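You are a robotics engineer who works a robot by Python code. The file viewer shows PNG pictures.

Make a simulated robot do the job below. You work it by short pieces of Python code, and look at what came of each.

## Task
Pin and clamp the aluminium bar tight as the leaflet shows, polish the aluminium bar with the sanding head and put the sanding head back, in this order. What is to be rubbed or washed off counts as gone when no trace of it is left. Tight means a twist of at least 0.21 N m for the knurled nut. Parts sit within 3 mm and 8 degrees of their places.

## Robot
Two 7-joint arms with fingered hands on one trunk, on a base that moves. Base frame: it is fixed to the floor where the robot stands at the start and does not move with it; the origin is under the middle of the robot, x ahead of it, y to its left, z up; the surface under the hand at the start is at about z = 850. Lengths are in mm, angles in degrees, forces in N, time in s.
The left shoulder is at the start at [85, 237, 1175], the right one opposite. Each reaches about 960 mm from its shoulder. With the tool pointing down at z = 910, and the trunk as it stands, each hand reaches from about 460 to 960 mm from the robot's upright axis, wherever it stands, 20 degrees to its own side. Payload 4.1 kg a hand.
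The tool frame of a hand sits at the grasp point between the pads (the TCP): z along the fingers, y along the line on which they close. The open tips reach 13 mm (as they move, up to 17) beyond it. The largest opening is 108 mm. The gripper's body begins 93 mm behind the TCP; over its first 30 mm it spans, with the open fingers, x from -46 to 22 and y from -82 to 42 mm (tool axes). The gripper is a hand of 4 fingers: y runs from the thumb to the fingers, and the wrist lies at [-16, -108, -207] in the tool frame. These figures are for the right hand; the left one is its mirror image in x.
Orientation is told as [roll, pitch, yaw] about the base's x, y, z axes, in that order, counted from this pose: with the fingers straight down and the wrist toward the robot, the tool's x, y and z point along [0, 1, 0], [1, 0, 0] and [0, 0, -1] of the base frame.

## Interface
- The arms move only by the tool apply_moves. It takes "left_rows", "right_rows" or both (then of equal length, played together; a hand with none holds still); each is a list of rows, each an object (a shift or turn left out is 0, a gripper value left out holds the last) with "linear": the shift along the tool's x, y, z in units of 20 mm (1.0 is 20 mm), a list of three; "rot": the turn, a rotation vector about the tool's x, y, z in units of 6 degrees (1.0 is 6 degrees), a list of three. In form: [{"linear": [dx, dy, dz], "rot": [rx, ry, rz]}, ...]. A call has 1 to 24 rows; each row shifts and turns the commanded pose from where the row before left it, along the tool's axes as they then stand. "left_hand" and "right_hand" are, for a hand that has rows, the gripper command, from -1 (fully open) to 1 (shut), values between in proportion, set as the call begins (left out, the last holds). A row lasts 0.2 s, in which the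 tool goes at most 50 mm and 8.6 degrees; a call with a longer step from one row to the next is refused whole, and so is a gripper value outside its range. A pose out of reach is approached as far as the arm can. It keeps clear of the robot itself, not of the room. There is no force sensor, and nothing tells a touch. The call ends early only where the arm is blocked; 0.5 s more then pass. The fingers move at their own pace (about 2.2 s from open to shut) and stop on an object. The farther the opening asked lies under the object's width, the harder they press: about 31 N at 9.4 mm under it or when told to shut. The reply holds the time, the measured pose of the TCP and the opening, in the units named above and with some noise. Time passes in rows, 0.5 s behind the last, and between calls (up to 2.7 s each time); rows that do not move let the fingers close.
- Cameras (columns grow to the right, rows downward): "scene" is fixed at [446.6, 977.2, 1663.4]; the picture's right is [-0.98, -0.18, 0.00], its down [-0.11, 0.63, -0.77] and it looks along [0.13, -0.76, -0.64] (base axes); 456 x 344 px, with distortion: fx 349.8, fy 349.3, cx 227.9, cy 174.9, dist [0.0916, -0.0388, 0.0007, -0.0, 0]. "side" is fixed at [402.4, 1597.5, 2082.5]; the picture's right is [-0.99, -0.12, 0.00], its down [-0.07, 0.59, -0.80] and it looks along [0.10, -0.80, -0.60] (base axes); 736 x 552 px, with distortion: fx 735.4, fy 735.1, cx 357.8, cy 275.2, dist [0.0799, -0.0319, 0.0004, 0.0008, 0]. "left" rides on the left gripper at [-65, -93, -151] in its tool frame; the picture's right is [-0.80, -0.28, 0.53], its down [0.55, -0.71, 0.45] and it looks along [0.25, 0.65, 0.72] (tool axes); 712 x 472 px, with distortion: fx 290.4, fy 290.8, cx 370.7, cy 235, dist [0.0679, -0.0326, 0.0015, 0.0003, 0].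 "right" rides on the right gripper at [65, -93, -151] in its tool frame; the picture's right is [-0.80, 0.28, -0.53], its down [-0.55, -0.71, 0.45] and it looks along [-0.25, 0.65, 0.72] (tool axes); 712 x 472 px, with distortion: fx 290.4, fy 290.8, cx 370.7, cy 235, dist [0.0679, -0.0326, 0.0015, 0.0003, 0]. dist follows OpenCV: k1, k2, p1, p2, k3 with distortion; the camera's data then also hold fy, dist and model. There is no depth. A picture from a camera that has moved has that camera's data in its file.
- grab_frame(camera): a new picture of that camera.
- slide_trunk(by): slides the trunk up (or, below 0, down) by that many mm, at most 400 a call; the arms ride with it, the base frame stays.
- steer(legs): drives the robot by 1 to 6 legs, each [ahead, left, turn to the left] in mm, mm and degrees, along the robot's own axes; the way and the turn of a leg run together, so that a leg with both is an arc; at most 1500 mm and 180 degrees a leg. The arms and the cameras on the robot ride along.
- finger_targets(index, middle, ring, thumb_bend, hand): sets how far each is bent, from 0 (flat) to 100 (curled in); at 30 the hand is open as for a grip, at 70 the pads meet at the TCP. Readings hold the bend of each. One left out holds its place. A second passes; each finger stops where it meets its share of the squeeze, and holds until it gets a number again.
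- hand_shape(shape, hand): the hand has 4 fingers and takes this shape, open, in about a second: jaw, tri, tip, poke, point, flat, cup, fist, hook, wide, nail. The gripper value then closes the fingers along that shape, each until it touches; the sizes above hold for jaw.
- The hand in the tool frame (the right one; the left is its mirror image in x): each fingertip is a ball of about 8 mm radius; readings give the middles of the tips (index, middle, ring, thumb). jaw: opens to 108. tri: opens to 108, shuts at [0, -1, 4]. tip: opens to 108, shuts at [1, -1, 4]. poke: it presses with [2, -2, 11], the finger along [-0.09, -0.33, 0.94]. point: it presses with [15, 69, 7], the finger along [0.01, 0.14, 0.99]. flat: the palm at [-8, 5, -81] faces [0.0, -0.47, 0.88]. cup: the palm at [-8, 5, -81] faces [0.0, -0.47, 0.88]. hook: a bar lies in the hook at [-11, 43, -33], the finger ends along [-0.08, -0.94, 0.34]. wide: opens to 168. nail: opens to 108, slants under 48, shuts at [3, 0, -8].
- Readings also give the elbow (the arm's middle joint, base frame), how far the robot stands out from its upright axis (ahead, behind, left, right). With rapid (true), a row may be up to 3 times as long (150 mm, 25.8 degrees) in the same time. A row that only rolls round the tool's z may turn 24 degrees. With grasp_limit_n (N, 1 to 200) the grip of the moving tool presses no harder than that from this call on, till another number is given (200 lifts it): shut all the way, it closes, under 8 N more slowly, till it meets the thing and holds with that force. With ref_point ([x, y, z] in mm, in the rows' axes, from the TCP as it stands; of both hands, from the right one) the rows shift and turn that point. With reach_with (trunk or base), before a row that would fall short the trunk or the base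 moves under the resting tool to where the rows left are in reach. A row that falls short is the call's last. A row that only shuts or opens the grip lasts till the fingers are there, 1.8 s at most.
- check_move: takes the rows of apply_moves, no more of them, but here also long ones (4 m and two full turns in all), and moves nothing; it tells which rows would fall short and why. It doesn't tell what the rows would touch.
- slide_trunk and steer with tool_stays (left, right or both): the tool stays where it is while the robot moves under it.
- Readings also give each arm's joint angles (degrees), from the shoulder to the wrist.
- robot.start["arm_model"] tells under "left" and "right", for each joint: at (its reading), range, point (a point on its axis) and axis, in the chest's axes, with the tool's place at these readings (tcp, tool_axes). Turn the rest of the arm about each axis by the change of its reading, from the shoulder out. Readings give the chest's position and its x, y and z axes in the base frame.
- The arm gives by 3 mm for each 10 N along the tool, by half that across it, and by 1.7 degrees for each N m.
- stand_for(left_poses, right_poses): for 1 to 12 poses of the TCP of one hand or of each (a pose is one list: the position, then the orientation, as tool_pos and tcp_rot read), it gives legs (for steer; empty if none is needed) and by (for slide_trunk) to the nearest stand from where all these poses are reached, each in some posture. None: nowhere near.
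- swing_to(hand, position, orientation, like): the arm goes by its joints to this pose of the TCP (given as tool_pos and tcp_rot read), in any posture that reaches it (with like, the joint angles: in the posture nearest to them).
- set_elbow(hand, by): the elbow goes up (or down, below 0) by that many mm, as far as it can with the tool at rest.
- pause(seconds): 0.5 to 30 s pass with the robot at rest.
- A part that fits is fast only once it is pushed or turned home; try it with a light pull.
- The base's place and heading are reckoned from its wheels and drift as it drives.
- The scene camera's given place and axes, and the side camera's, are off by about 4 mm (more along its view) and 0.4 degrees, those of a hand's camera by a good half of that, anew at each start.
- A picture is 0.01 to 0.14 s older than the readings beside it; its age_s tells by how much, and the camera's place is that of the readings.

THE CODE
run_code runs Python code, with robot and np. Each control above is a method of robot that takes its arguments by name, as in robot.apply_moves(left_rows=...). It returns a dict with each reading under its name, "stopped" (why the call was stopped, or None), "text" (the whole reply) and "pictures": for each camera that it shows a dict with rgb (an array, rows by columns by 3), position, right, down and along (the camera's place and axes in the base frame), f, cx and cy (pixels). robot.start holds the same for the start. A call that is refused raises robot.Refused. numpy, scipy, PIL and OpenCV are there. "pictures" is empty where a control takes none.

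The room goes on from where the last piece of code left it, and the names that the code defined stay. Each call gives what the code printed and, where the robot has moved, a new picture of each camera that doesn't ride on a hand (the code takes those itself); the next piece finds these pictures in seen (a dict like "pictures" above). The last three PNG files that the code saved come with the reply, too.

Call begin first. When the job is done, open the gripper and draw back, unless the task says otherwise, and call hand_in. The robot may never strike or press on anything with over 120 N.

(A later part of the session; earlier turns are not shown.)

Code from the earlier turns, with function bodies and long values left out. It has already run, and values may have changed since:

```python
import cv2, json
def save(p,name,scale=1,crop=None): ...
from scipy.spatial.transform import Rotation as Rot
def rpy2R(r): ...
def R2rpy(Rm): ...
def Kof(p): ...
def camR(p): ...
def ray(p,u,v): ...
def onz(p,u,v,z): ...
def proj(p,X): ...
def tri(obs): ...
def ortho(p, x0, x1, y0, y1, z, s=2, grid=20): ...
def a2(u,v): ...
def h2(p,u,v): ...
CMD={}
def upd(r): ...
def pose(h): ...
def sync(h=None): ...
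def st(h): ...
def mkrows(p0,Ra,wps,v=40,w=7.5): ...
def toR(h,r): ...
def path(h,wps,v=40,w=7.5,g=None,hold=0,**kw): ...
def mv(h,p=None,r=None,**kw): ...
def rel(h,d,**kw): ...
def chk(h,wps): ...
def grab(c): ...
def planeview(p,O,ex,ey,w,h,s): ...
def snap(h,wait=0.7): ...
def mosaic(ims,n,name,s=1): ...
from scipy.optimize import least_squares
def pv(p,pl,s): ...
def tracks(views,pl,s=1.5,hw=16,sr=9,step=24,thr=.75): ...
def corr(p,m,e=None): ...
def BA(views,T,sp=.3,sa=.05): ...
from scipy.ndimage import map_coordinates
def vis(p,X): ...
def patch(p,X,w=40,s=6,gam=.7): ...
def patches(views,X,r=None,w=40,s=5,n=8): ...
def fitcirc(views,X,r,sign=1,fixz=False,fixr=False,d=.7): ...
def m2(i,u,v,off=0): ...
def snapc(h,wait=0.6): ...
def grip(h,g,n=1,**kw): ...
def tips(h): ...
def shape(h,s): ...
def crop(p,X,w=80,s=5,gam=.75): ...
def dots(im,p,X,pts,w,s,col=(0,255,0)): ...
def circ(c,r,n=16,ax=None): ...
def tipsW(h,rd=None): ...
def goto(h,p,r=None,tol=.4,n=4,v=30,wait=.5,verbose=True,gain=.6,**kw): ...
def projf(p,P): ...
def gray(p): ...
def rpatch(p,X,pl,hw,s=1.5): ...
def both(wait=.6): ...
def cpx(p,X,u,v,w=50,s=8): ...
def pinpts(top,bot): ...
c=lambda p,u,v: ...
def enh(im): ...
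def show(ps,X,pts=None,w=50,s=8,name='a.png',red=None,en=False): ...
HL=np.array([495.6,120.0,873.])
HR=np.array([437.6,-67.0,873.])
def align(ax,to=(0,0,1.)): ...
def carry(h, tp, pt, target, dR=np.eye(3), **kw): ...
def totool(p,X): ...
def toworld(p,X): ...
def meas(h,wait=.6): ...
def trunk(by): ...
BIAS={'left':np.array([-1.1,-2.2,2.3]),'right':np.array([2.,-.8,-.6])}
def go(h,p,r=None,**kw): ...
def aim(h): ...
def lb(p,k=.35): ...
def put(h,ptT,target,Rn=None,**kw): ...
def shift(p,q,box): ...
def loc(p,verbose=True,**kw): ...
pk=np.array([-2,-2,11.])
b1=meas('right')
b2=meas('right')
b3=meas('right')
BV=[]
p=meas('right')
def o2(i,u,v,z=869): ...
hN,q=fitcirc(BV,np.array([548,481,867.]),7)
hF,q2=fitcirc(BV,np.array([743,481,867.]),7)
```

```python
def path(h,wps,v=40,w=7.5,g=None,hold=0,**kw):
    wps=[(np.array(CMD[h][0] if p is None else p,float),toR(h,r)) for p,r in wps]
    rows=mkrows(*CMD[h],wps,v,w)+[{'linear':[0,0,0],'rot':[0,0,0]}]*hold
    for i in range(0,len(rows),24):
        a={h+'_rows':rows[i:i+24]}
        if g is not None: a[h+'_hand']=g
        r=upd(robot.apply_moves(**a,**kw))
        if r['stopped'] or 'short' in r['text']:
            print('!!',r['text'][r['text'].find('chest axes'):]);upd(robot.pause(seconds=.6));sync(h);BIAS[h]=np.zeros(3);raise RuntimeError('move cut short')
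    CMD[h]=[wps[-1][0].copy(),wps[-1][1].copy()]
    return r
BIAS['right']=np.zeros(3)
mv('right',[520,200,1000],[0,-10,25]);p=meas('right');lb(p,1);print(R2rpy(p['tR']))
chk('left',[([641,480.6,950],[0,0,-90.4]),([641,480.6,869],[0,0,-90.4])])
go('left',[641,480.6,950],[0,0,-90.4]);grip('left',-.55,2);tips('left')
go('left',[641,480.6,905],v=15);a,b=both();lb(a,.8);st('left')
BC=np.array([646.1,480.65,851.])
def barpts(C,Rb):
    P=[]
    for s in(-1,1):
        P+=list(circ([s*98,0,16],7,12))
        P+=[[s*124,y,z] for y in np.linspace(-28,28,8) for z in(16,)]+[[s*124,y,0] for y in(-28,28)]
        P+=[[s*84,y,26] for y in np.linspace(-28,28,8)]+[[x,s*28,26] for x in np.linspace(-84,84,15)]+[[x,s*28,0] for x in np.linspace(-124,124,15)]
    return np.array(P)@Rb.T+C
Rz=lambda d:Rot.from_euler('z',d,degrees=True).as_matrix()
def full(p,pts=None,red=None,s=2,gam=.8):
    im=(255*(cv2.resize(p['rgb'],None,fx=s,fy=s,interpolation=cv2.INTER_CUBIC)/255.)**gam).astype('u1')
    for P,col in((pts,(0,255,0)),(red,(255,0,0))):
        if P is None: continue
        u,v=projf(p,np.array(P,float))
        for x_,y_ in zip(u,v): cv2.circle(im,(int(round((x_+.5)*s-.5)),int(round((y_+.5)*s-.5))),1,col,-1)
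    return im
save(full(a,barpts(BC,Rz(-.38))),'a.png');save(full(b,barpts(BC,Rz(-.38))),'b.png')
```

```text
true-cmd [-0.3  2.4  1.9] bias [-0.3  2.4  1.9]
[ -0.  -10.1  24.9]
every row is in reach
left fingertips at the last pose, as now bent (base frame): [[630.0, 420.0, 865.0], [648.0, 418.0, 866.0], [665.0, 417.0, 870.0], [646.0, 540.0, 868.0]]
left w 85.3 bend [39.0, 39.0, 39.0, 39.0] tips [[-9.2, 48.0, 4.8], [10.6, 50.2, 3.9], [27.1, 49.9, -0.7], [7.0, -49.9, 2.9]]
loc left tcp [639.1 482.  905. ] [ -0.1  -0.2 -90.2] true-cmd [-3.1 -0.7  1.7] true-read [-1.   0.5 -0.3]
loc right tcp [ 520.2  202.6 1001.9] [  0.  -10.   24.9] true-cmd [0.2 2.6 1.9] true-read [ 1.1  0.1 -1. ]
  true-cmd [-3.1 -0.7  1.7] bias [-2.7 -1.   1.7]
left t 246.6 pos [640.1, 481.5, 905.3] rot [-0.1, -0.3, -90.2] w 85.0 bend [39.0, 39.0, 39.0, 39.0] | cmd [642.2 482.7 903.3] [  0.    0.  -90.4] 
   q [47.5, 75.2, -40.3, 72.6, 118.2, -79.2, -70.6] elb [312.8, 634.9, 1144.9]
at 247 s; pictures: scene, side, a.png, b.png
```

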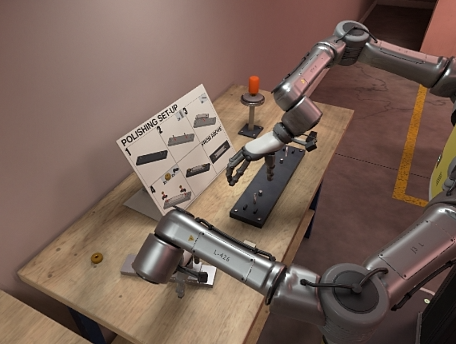

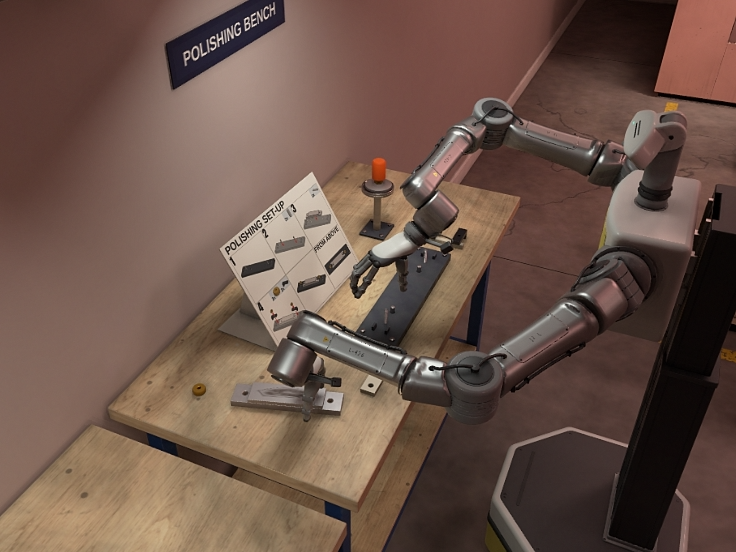

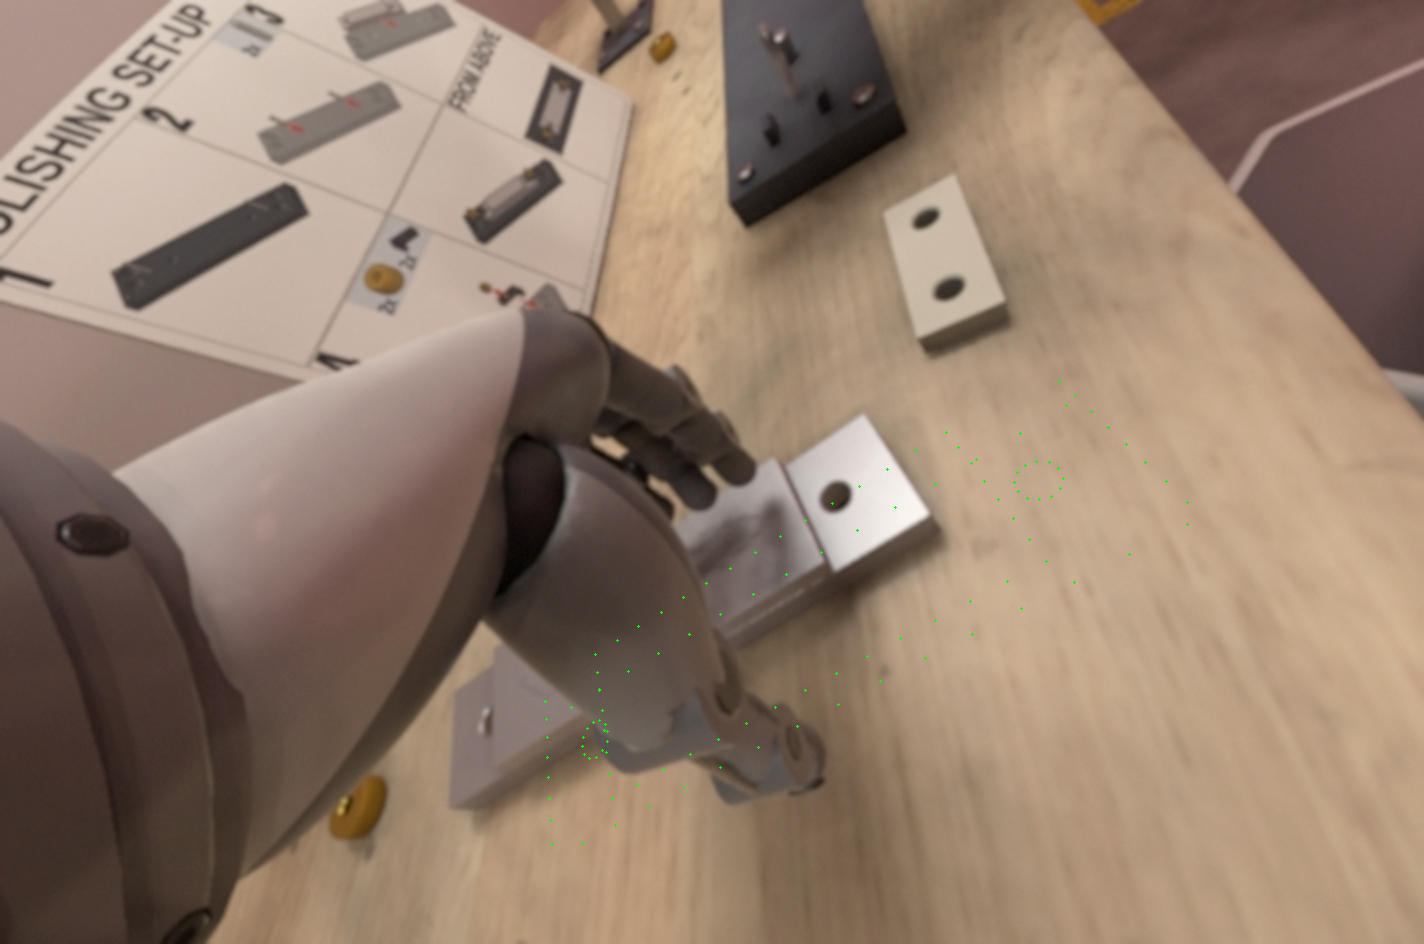

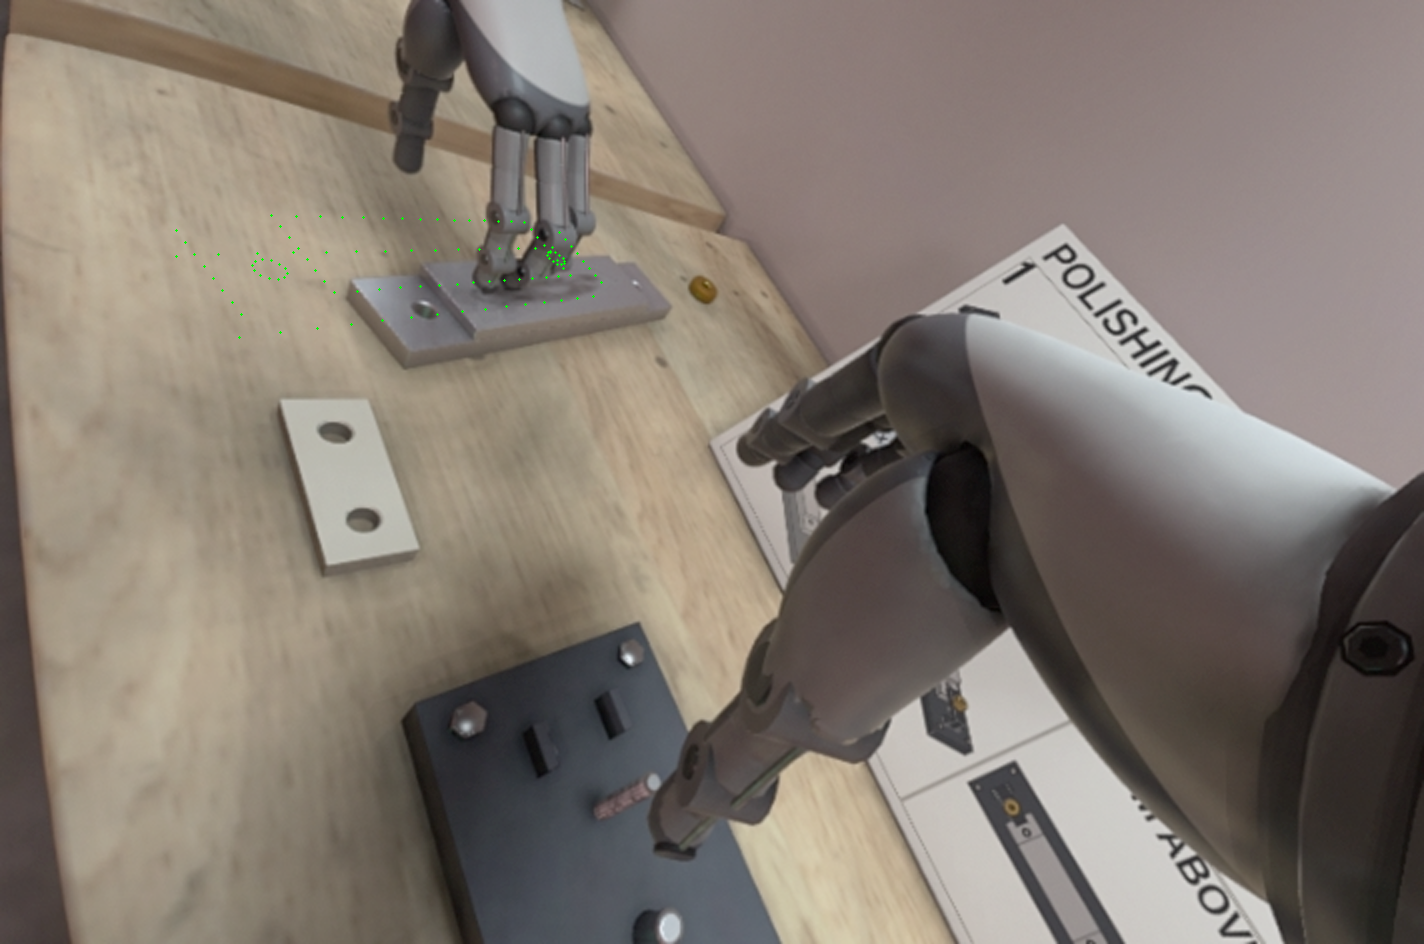

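```python
for nm,p,uv in [('holeN',a,(835,496)),('holeN',b,(425,309)),('cNR',a,(864,415)),('cNR',b,(407,352)),('cNL',a,(931,514)),('cNL',b,(352,279)),('cFL',a,(451,793)),('cFR',a,(455,688)),('cFR',b,(670,302))]:
    print(nm,onz(*h2(p,*uv),866.7))
BV=[a,b]
go('left',[680,520,980],[0,0,-75]);p=meas('left');p['nomask']=False;BV.append(p)
go('left',[760,480,980],[0,0,-70]);p=meas('left');p['nomask']=False;BV.append(p)
go('left',[690,540,980],[0,0,-15]);p=meas('left');p['nomask']=False;BV.append(p)
save(np.hstack([ortho(p,550,850,400,520,866.7,3,0) for p in BV]),'b.png')
```

```text
holeN [609.3 443.7 866.7]
holeN [610.2 444.5 866.7]
cNR [582.7 417.1 866.7]
cNR [580.8 415.9 866.7]
cNL [582.1 472.1 866.7]
cNL [583.6 471.4 866.7]
cFL [829.9 465.8 866.7]
cFR [830.8 415.3 866.7]
cFR [833.3 420.9 866.7]
at 253 s; pictures: scene, side, b.png
```

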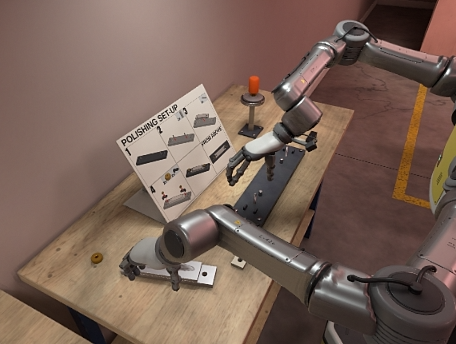

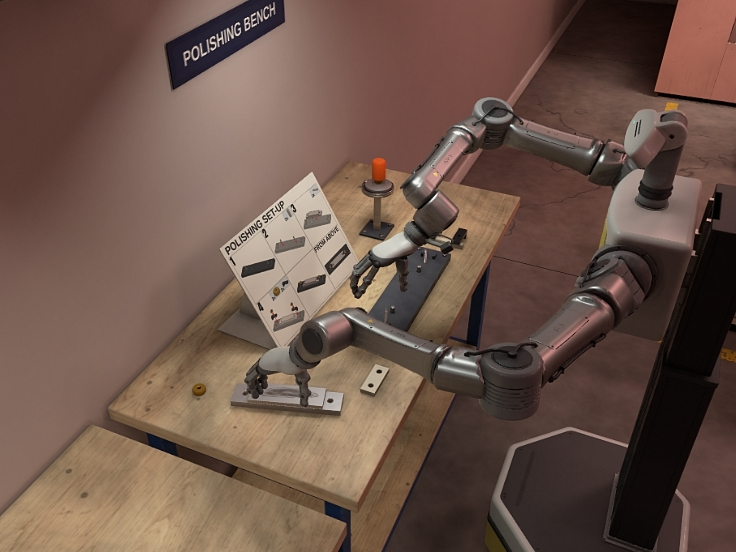

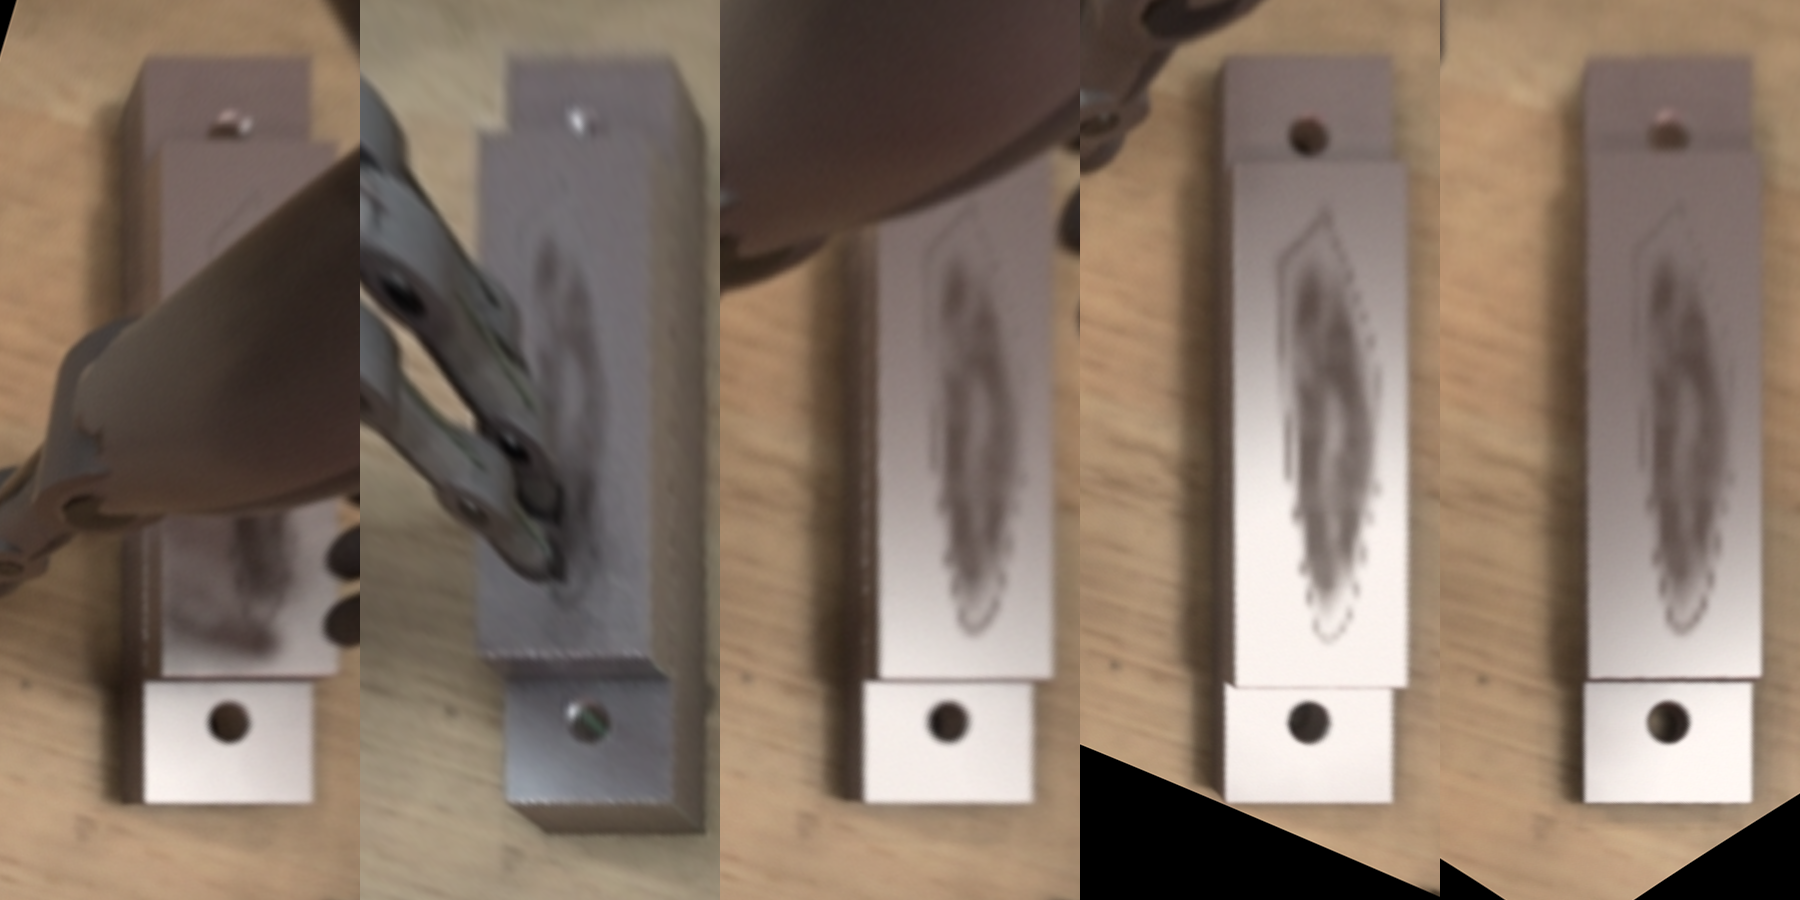

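```python
BC=np.array([707.7,443.85,851.])
chk('left',[([703,444,950],[0,0,-90]),([703,444,869],[0,0,-90])])
go('left',[703,443.85,950],[0,0,-90])
go('left',[703,443.85,900],v=15);a,b=both();lb(a,.8);st('left')
save(full(a,barpts(BC,Rz(0))),'a.png');save(full(b,barpts(BC,Rz(0))),'b.png')
```

```text
every row is in reach
left fingertips at the last pose, as now bent (base frame): [[691.0, 394.0, 865.0], [710.0, 393.0, 866.0], [727.0, 393.0, 870.0], [706.0, 493.0, 867.0]]
loc left tcp [702.6 444.  898.2] [  0.1  -0.2 -90.2] true-cmd [-3.2 -0.8 -0.2] true-read [-0.4  0.3 -0.5]
loc right tcp [ 520.   202.4 1001.9] [  0.  -10.   24.9] true-cmd [0.  2.4 1.9] true-read [ 0.1  0.5 -0.8]
  true-cmd [-3.2 -0.8 -0.2] bias [-3.1 -0.9  0.2]
left t 257.1 pos [703.0, 443.7, 898.7] rot [0.1, -0.2, -90.2] w 85.0 bend [39.0, 39.0, 39.0, 39.0] | cmd [705.7 444.8 898.3] [  0.   0. -90.] 
   q [59.2, 63.0, -45.0, 52.9, 113.2, -83.7, -75.4] elb [369.8, 560.6, 1130.7]
at 257 s; pictures: scene, side, a.png, b.png
```

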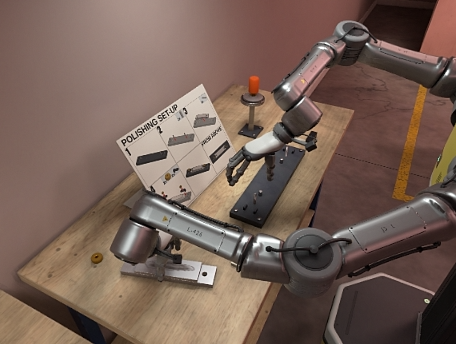

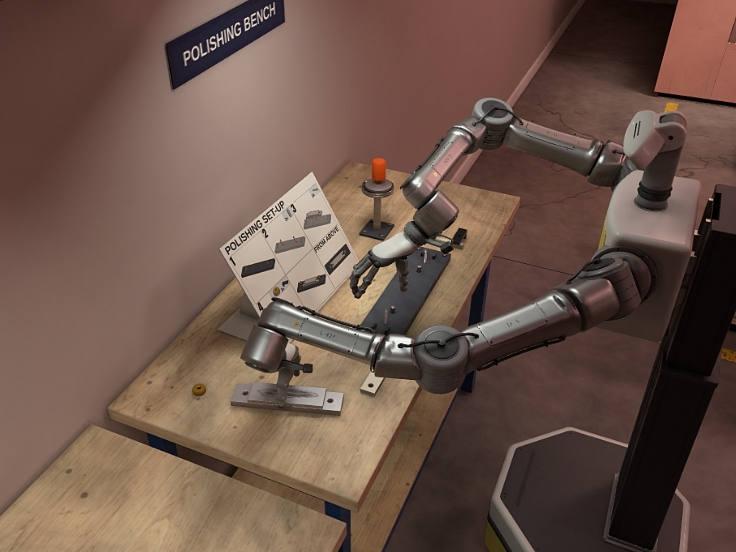

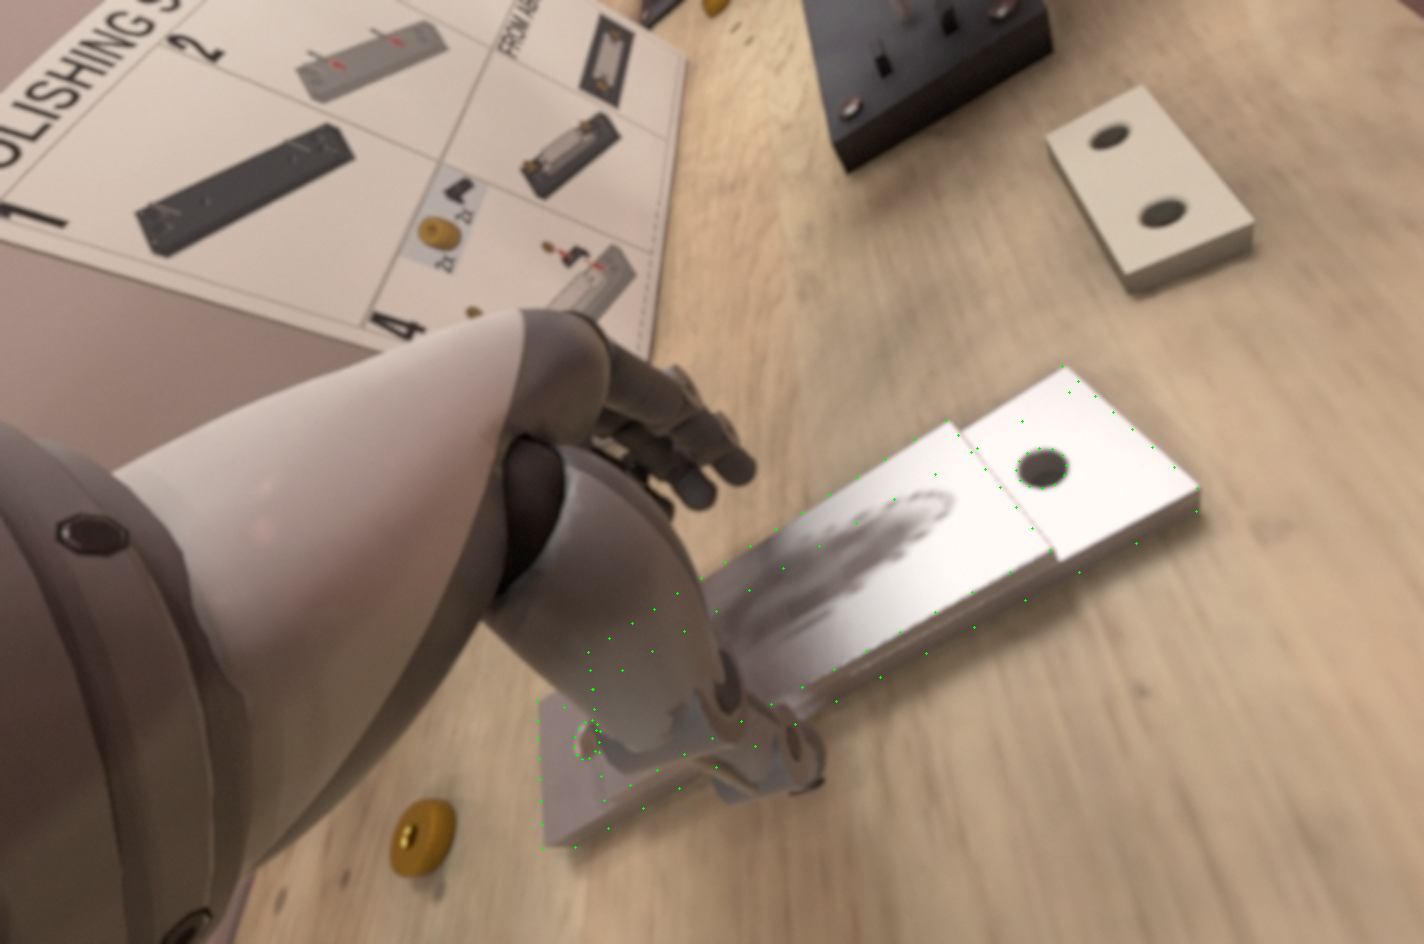

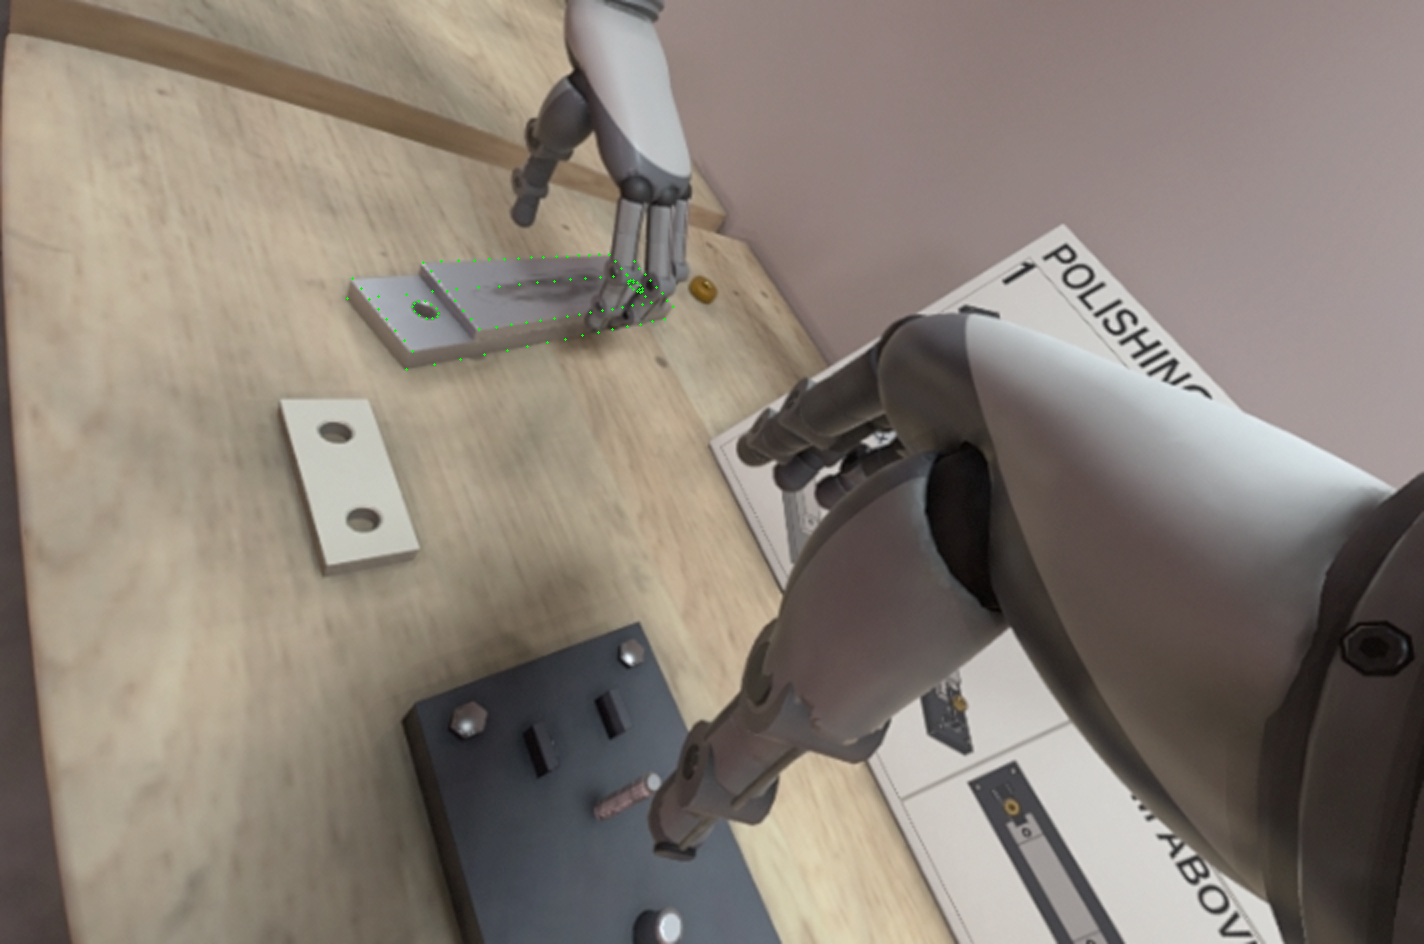

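```python
go('left',[702,443.85,867.5],v=8);a=meas('left');print(a['tp'])
grip('left',1,3,grasp_limit_n=200);upd(robot.pause(seconds=1));tips('left')
a,b=both();ima=full(a,barpts(BC,Rz(0)))
barT=(totool(a,BC),a['tR'].T@Rz(0))
rel('left',[0,0,20],v=4);tips('left')
a,b=both()
def barW(p): return toworld(p,barT[0]),p['tR']@barT[1]
save(full(a,barpts(*barW(a))),'a.png');save(full(b,barpts(*barW(a)),s=4)[200:900,600:1600],'b.png')
```

```text
[702.1 445.  866.7]
left w 44.9 bend [51.0, 51.0, 51.0, 55.0] tips [[-7.8, 33.2, 3.4], [10.1, 33.8, 4.0], [26.9, 33.9, -0.4], [3.6, -31.7, 2.9]]
loc left tcp [702.4 444.8 866.7] [  0.   -0.1 -90.2] true-cmd [-2.6  0.1 -0.6] true-read [ 0.2  1.1 -0.2]
loc right tcp [ 519.9  202.3 1001.8] [  0.  -10.1  24.9] true-cmd [-0.1  2.3  1.8] true-read [ 0.   0.5 -0.9]
left w 43.6 bend [51.0, 51.0, 51.0, 55.0] tips [[-10.1, 31.9, 3.7], [9.3, 32.8, 3.4], [26.9, 33.9, -0.4], [3.4, -32.8, 2.4]]
loc left tcp [701.7 444.3 887.7] [ -0.1  -0.2 -90.2] true-cmd [-3.4 -0.4  0.4] true-read [-0.9  1.1 -0.7]
loc right tcp [ 520.6  202.7 1001.6] [  0.  -10.   24.9] true-cmd [0.6 2.7 1.6] true-read [ 0.2  0.6 -0.8]
at 266 s; pictures: scene, side, a.png, b.png
```

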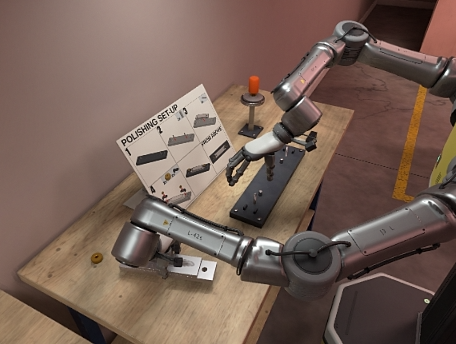

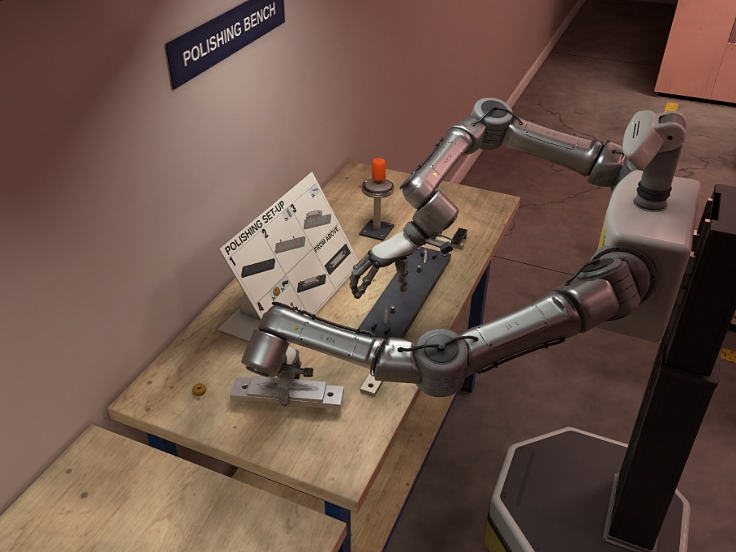

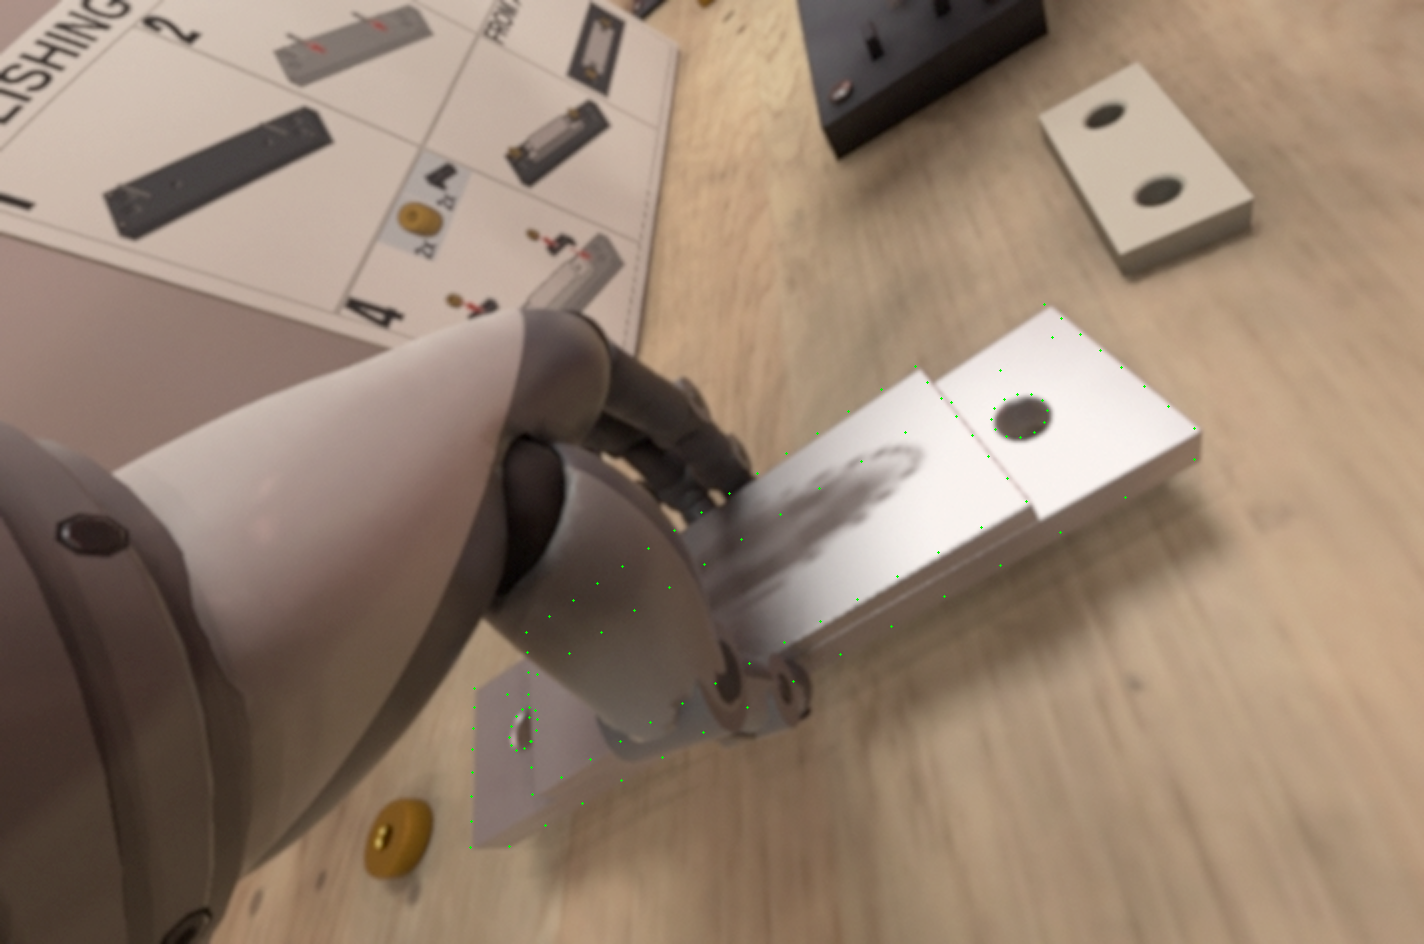

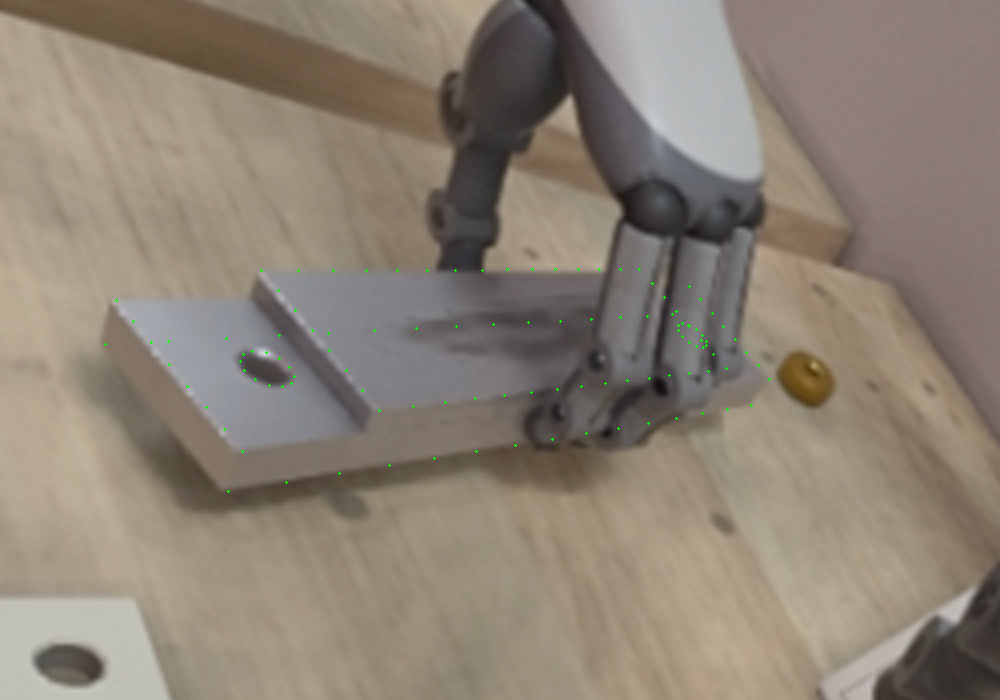

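```python
PC=(HL+HR)/2;PYAW=np.degrees(np.arctan2(*(HL-HR)[1::-1]));print(PC,PYAW)
path('right',[([460,0,1020],[0,-10,15]),([385,-270,985],[0,-15,10])])
rel('left',[0,0,85],v=12)
go('left',[600,400,975],[0,0,-70],v=20,w=4)
go('left',[540,280,975],[0,0,PYAW-90],v=20,w=4);tips('left')
def putobj(h,oT,C,Rb,**kw):
    Rn=Rb@oT[1].T;return go(h,np.array(C)-Rn@oT[0],Rn,**kw)
putobj('left',barT,PC+[0,0,85],Rz(PYAW),v=20,w=4)
putobj('left',barT,PC+[0,0,50],Rz(PYAW),v=10,w=4)
a,b=both();lb(a,.8);tips('left');st('left')
save(full(a,barpts(*barW(a))),'a.png');save(full(b,barpts(*barW(a))),'b.png')
```

```text
[466.6  26.5 873. ] 72.76817824260296
left w 43.2 bend [52.0, 51.0, 51.0, 55.0] tips [[-9.6, 32.9, 3.5], [9.3, 33.0, 5.5], [27.4, 33.1, -0.2], [3.4, -32.8, 2.4]]
loc left tcp [464.4  21.9 939. ] [ -0.   -0.2 -17.2] true-cmd [-2.8 -0.7  0.5] true-read [ 0.5 -0.1  0.4]
loc right tcp [ 387.5 -272.   984.2] [  0.1 -15.2   9.9] true-cmd [ 2.5 -2.  -0.8] true-read [ 1.4 -0.8  0.1]
  true-cmd [-2.8 -0.7  0.5] bias [-2.9 -0.7  0.4]
left w 42.9 bend [52.0, 51.0, 51.0, 55.0] tips [[-9.6, 32.9, 3.5], [9.3, 33.0, 5.5], [26.3, 33.6, -0.4], [3.4, -32.8, 2.4]]
left t 284.9 pos [463.9, 22.0, 938.6] rot [0.0, -0.2, -17.3] w 42.9 bend [52.0, 51.0, 51.0, 55.0] | cmd [467.2  22.6 938.5] [  0.   -0.1 -17.5] 
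   q [66.1, 38.8, -68.4, 125.5, 38.3, -97.9, 91.9] elb [414.7, 404.7, 1088.0]
at 285 s; pictures: scene, side, a.png, b.png
```

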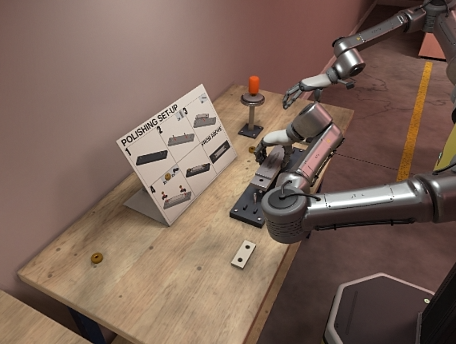

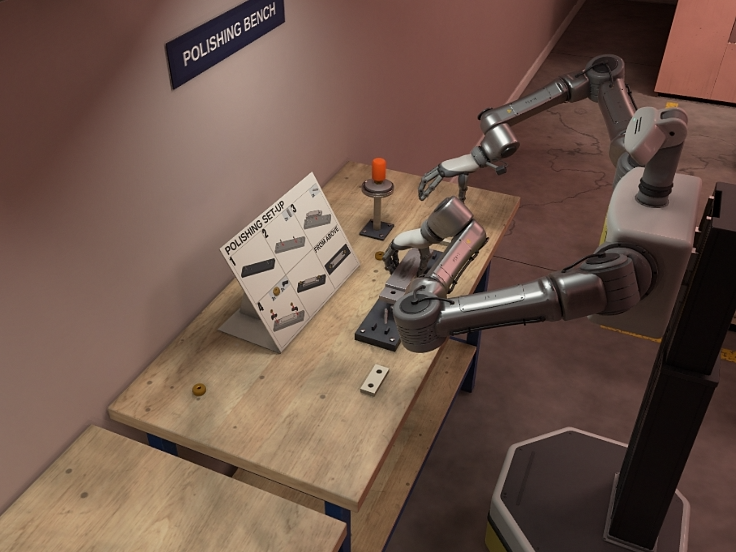

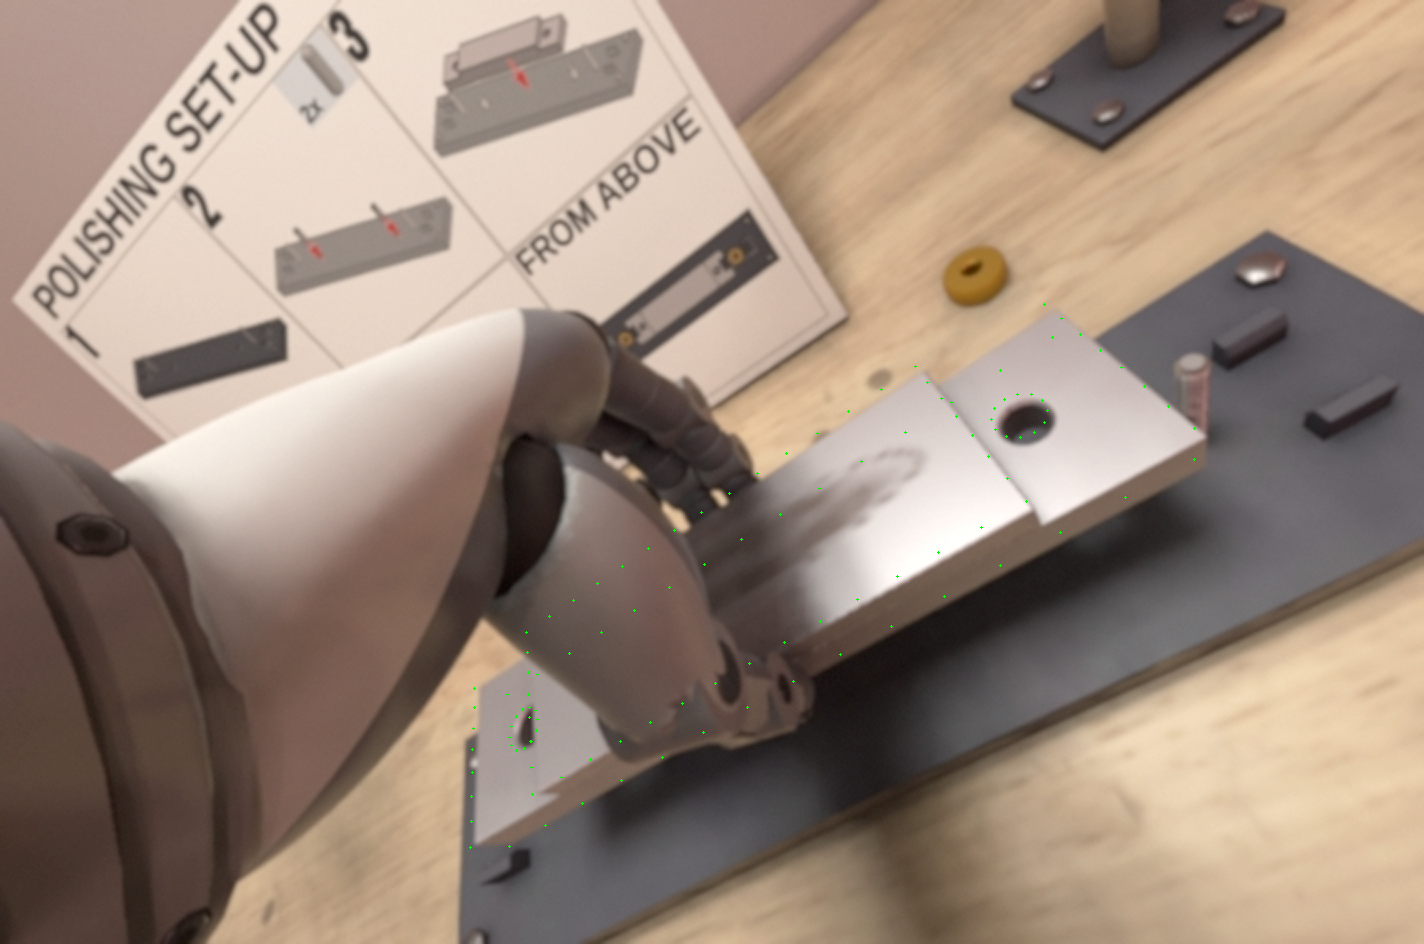

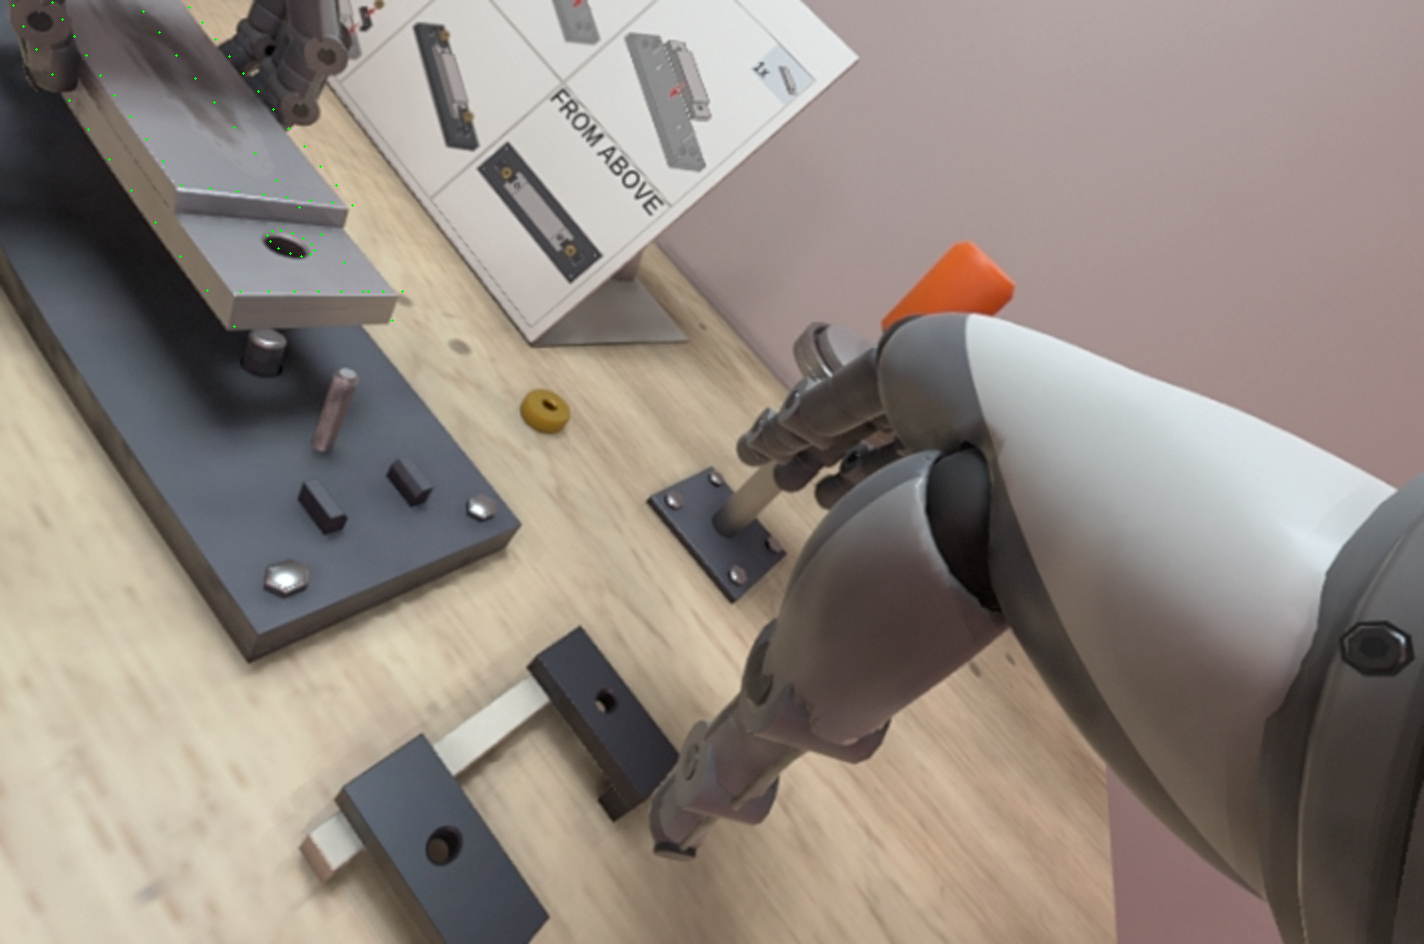

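```python
def seg(p,q,step=4,m=1.5):
    p=np.array(p,float);q=np.array(q,float);L_=np.linalg.norm(q-p);t=(q-p)/L_
    return [(p+t*s,t) for s in np.linspace(m,L_-m,max(2,int(L_/step)))]
def ring(c,r,n=20):
    return [(np.array(c)+r*np.array([np.cos(x_),np.sin(x_),0]),np.array([-np.sin(x_),np.cos(x_),0])) for x_ in np.linspace(0,2*np.pi,n,endpoint=False)]
def occl(P,o,boxes):
    hid=np.zeros(len(P),bool);D=o-P
    for lo,hi in boxes:
        lo=np.array(lo)+.25;hi=np.array(hi)-.25
        with np.errstate(divide='ignore',invalid='ignore'):
            t0=(lo-P)/D;t1=(hi-P)/D
        tn=np.minimum(t0,t1).max(1);tf=np.maximum(t0,t1).min(1);hid|=(tf>np.maximum(tn,0))&(tn<1)
    return hid
def boxedges(lo,hi,step=4):
    E=[]
    for ax_ in range(3):
        o_=[k for k in range(3) if k!=ax_]
        for u in(lo,hi):
            for v in(lo,hi):
                p=np.array(lo,float);p[o_[0]]=u[o_[0]];p[o_[1]]=v[o_[1]];q=p.copy();q[ax_]=hi[ax_];E+=seg(p,q,step)
    return E
barM={'E':[], 'B':[([-124,-28,0],[124,28,16]),([-84,-28,10],[84,28,26])]}
for s in(-1,1):
    barM['E']+=seg([s*124,-28,16],[s*124,28,16])+seg([s*124,-28,0],[s*124,28,0])+seg([s*84,-28,26],[s*84,28,26])+seg([-84,s*28,26],[84,s*28,26])+seg([-124,s*28,0],[124,s*28,0])+ring([s*98,0,16],6.9)
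    for t_ in(-1,1): barM['E']+=seg([s*84,t_*28,16],[s*124,t_*28,16])+seg([s*124,t_*28,0],[s*124,t_*28,16])
def efit(views,M,C,Rb,rng=(6,4,2.5,2),dof=range(6),sp=3,sa=3,thr=1.5,draw=None,w=150,s=3):
    P0=np.array([e[0] for e in M['E']]);T0=np.array([e[1] for e in M['E']]);C=np.array(C,float);C00=C.copy();R00=Rb.copy();dof=list(dof);x=np.zeros(6)
    def ps(x): return C00+x[:3],Rot.from_rotvec(x[3:],degrees=True).as_matrix()@R00
    for R_ in rng:
        C,Rb=ps(x);obs=[]
        for p in views:
            ok=~occl(P0,(p['position']-C)@Rb,M['B']);P=P0[ok];W=P@Rb.T+C
            uv=np.stack(projf(p,W),1);t=np.stack(projf(p,W+T0[ok]@Rb.T),1)-uv;tl=np.linalg.norm(t,axis=1);t/=tl[:,None]+1e-9;n=np.c_[-t[:,1],t[:,0]]
            k=np.arange(-R_-1,R_+1.01,.25);g=cv2.GaussianBlur(p['rgb'].astype('f4'),(0,0),.6)
            pr=0
            for o_ in(-1.,0,1.):
                Q=uv[:,None]+k[None,:,None]*n[:,None]+o_*t[:,None];pr=pr+np.stack([map_coordinates(g[...,c_],[Q[...,1],Q[...,0]],order=1,mode='nearest') for c_ in range(3)],-1)/3
            gr=np.linalg.norm(pr[:,8:]-pr[:,:-8],axis=2)/2/1.7;kk=k[4:-4];j=(gr*np.exp(-.5*(kk/R_/1.2)**2)).argmax(1)
            gm=gr[np.arange(len(j)),j];good=(gm>thr)&(j>0)&(j<len(kk)-1)&(uv[:,0]>3)&(uv[:,0]<708)&(uv[:,1]>3)&(uv[:,1]<468)&(tl>.15)
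            if p.get('mask') is not None: good&=p['mask'][np.clip(uv[:,1].astype(int),0,471),np.clip(uv[:,0].astype(int),0,711)]>0
            obs.append((p,P[good],(uv+kk[j][:,None]*n)[good],n[good],np.sqrt(np.minimum(gm[good],8)/8)))
        def f(y):
            xx=np.zeros(6);xx[dof]=y;C,Rb=ps(xx)
            return np.concatenate([((proj(p,P@Rb.T+C).reshape(-1,2)-q)*n).sum(1)*wt/.5 for p,P,q,n,wt in obs if len(P)]+[xx[:3]/sp,xx[3:]/sa])
        sol=least_squares(f,x[dof],loss='cauchy',f_scale=max(1,R_/2));x[dof]=sol.x
    C,Rb=ps(x);print('efit d',x,'C',C,'rpy',Rot.from_matrix(Rb).as_euler('xyz',degrees=True).round(2).tolist(),'n',[len(o[1]) for o in obs],'med',np.median(abs(sol.fun)*.5).round(2))
    if draw: show(views,C,None,w,s,draw,red=None) if False else save(np.hstack([dots(crop(p,C,w,s),p,C,P0[~occl(P0,(p['position']-C)@Rb,M['B'])]@Rb.T+C,w,s) for p in views]),draw)
    return C,Rb
mv('right',[410,-230,985],[0,-15,28])
putobj('left',barT,PC+[0,0,24],Rz(PYAW),v=8)
a,b=both();lb(a,.5)
Cb,Rb=efit([a,b],barM,*barW(a),draw='a.png',w=220,s=2)
print('holes',Cb+Rb@[98,0,0]-HL,Cb+Rb@[-98,0,0]-HR)
```

```text
loc left tcp [464.4  21.3 913.2] [ -0.   -0.1 -17.2] true-cmd [-2.6 -1.2  1. ] true-read [-0.   0.1  0.9]
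loc right tcp [ 413.1 -229.6  984.7] [  0.3 -14.9  27.8] true-cmd [ 3.1  0.4 -0.3] true-read [ 1.3  0.2 -0.4]
  true-cmd [-2.6 -1.2  1. ] bias [-2.7 -0.9  0.7]
efit d [-0.9 -0.1 -1.9  0.5  0.1 -0.6] C [465.9  25.9 895.6] rpy [0.17, -0.36, 72.46] n [239, 249] med 0.23
holes [-0.2 -0.6 23.2] [-1.2 -0.5 22. ]
at 290 s; pictures: scene, side, a.png
```

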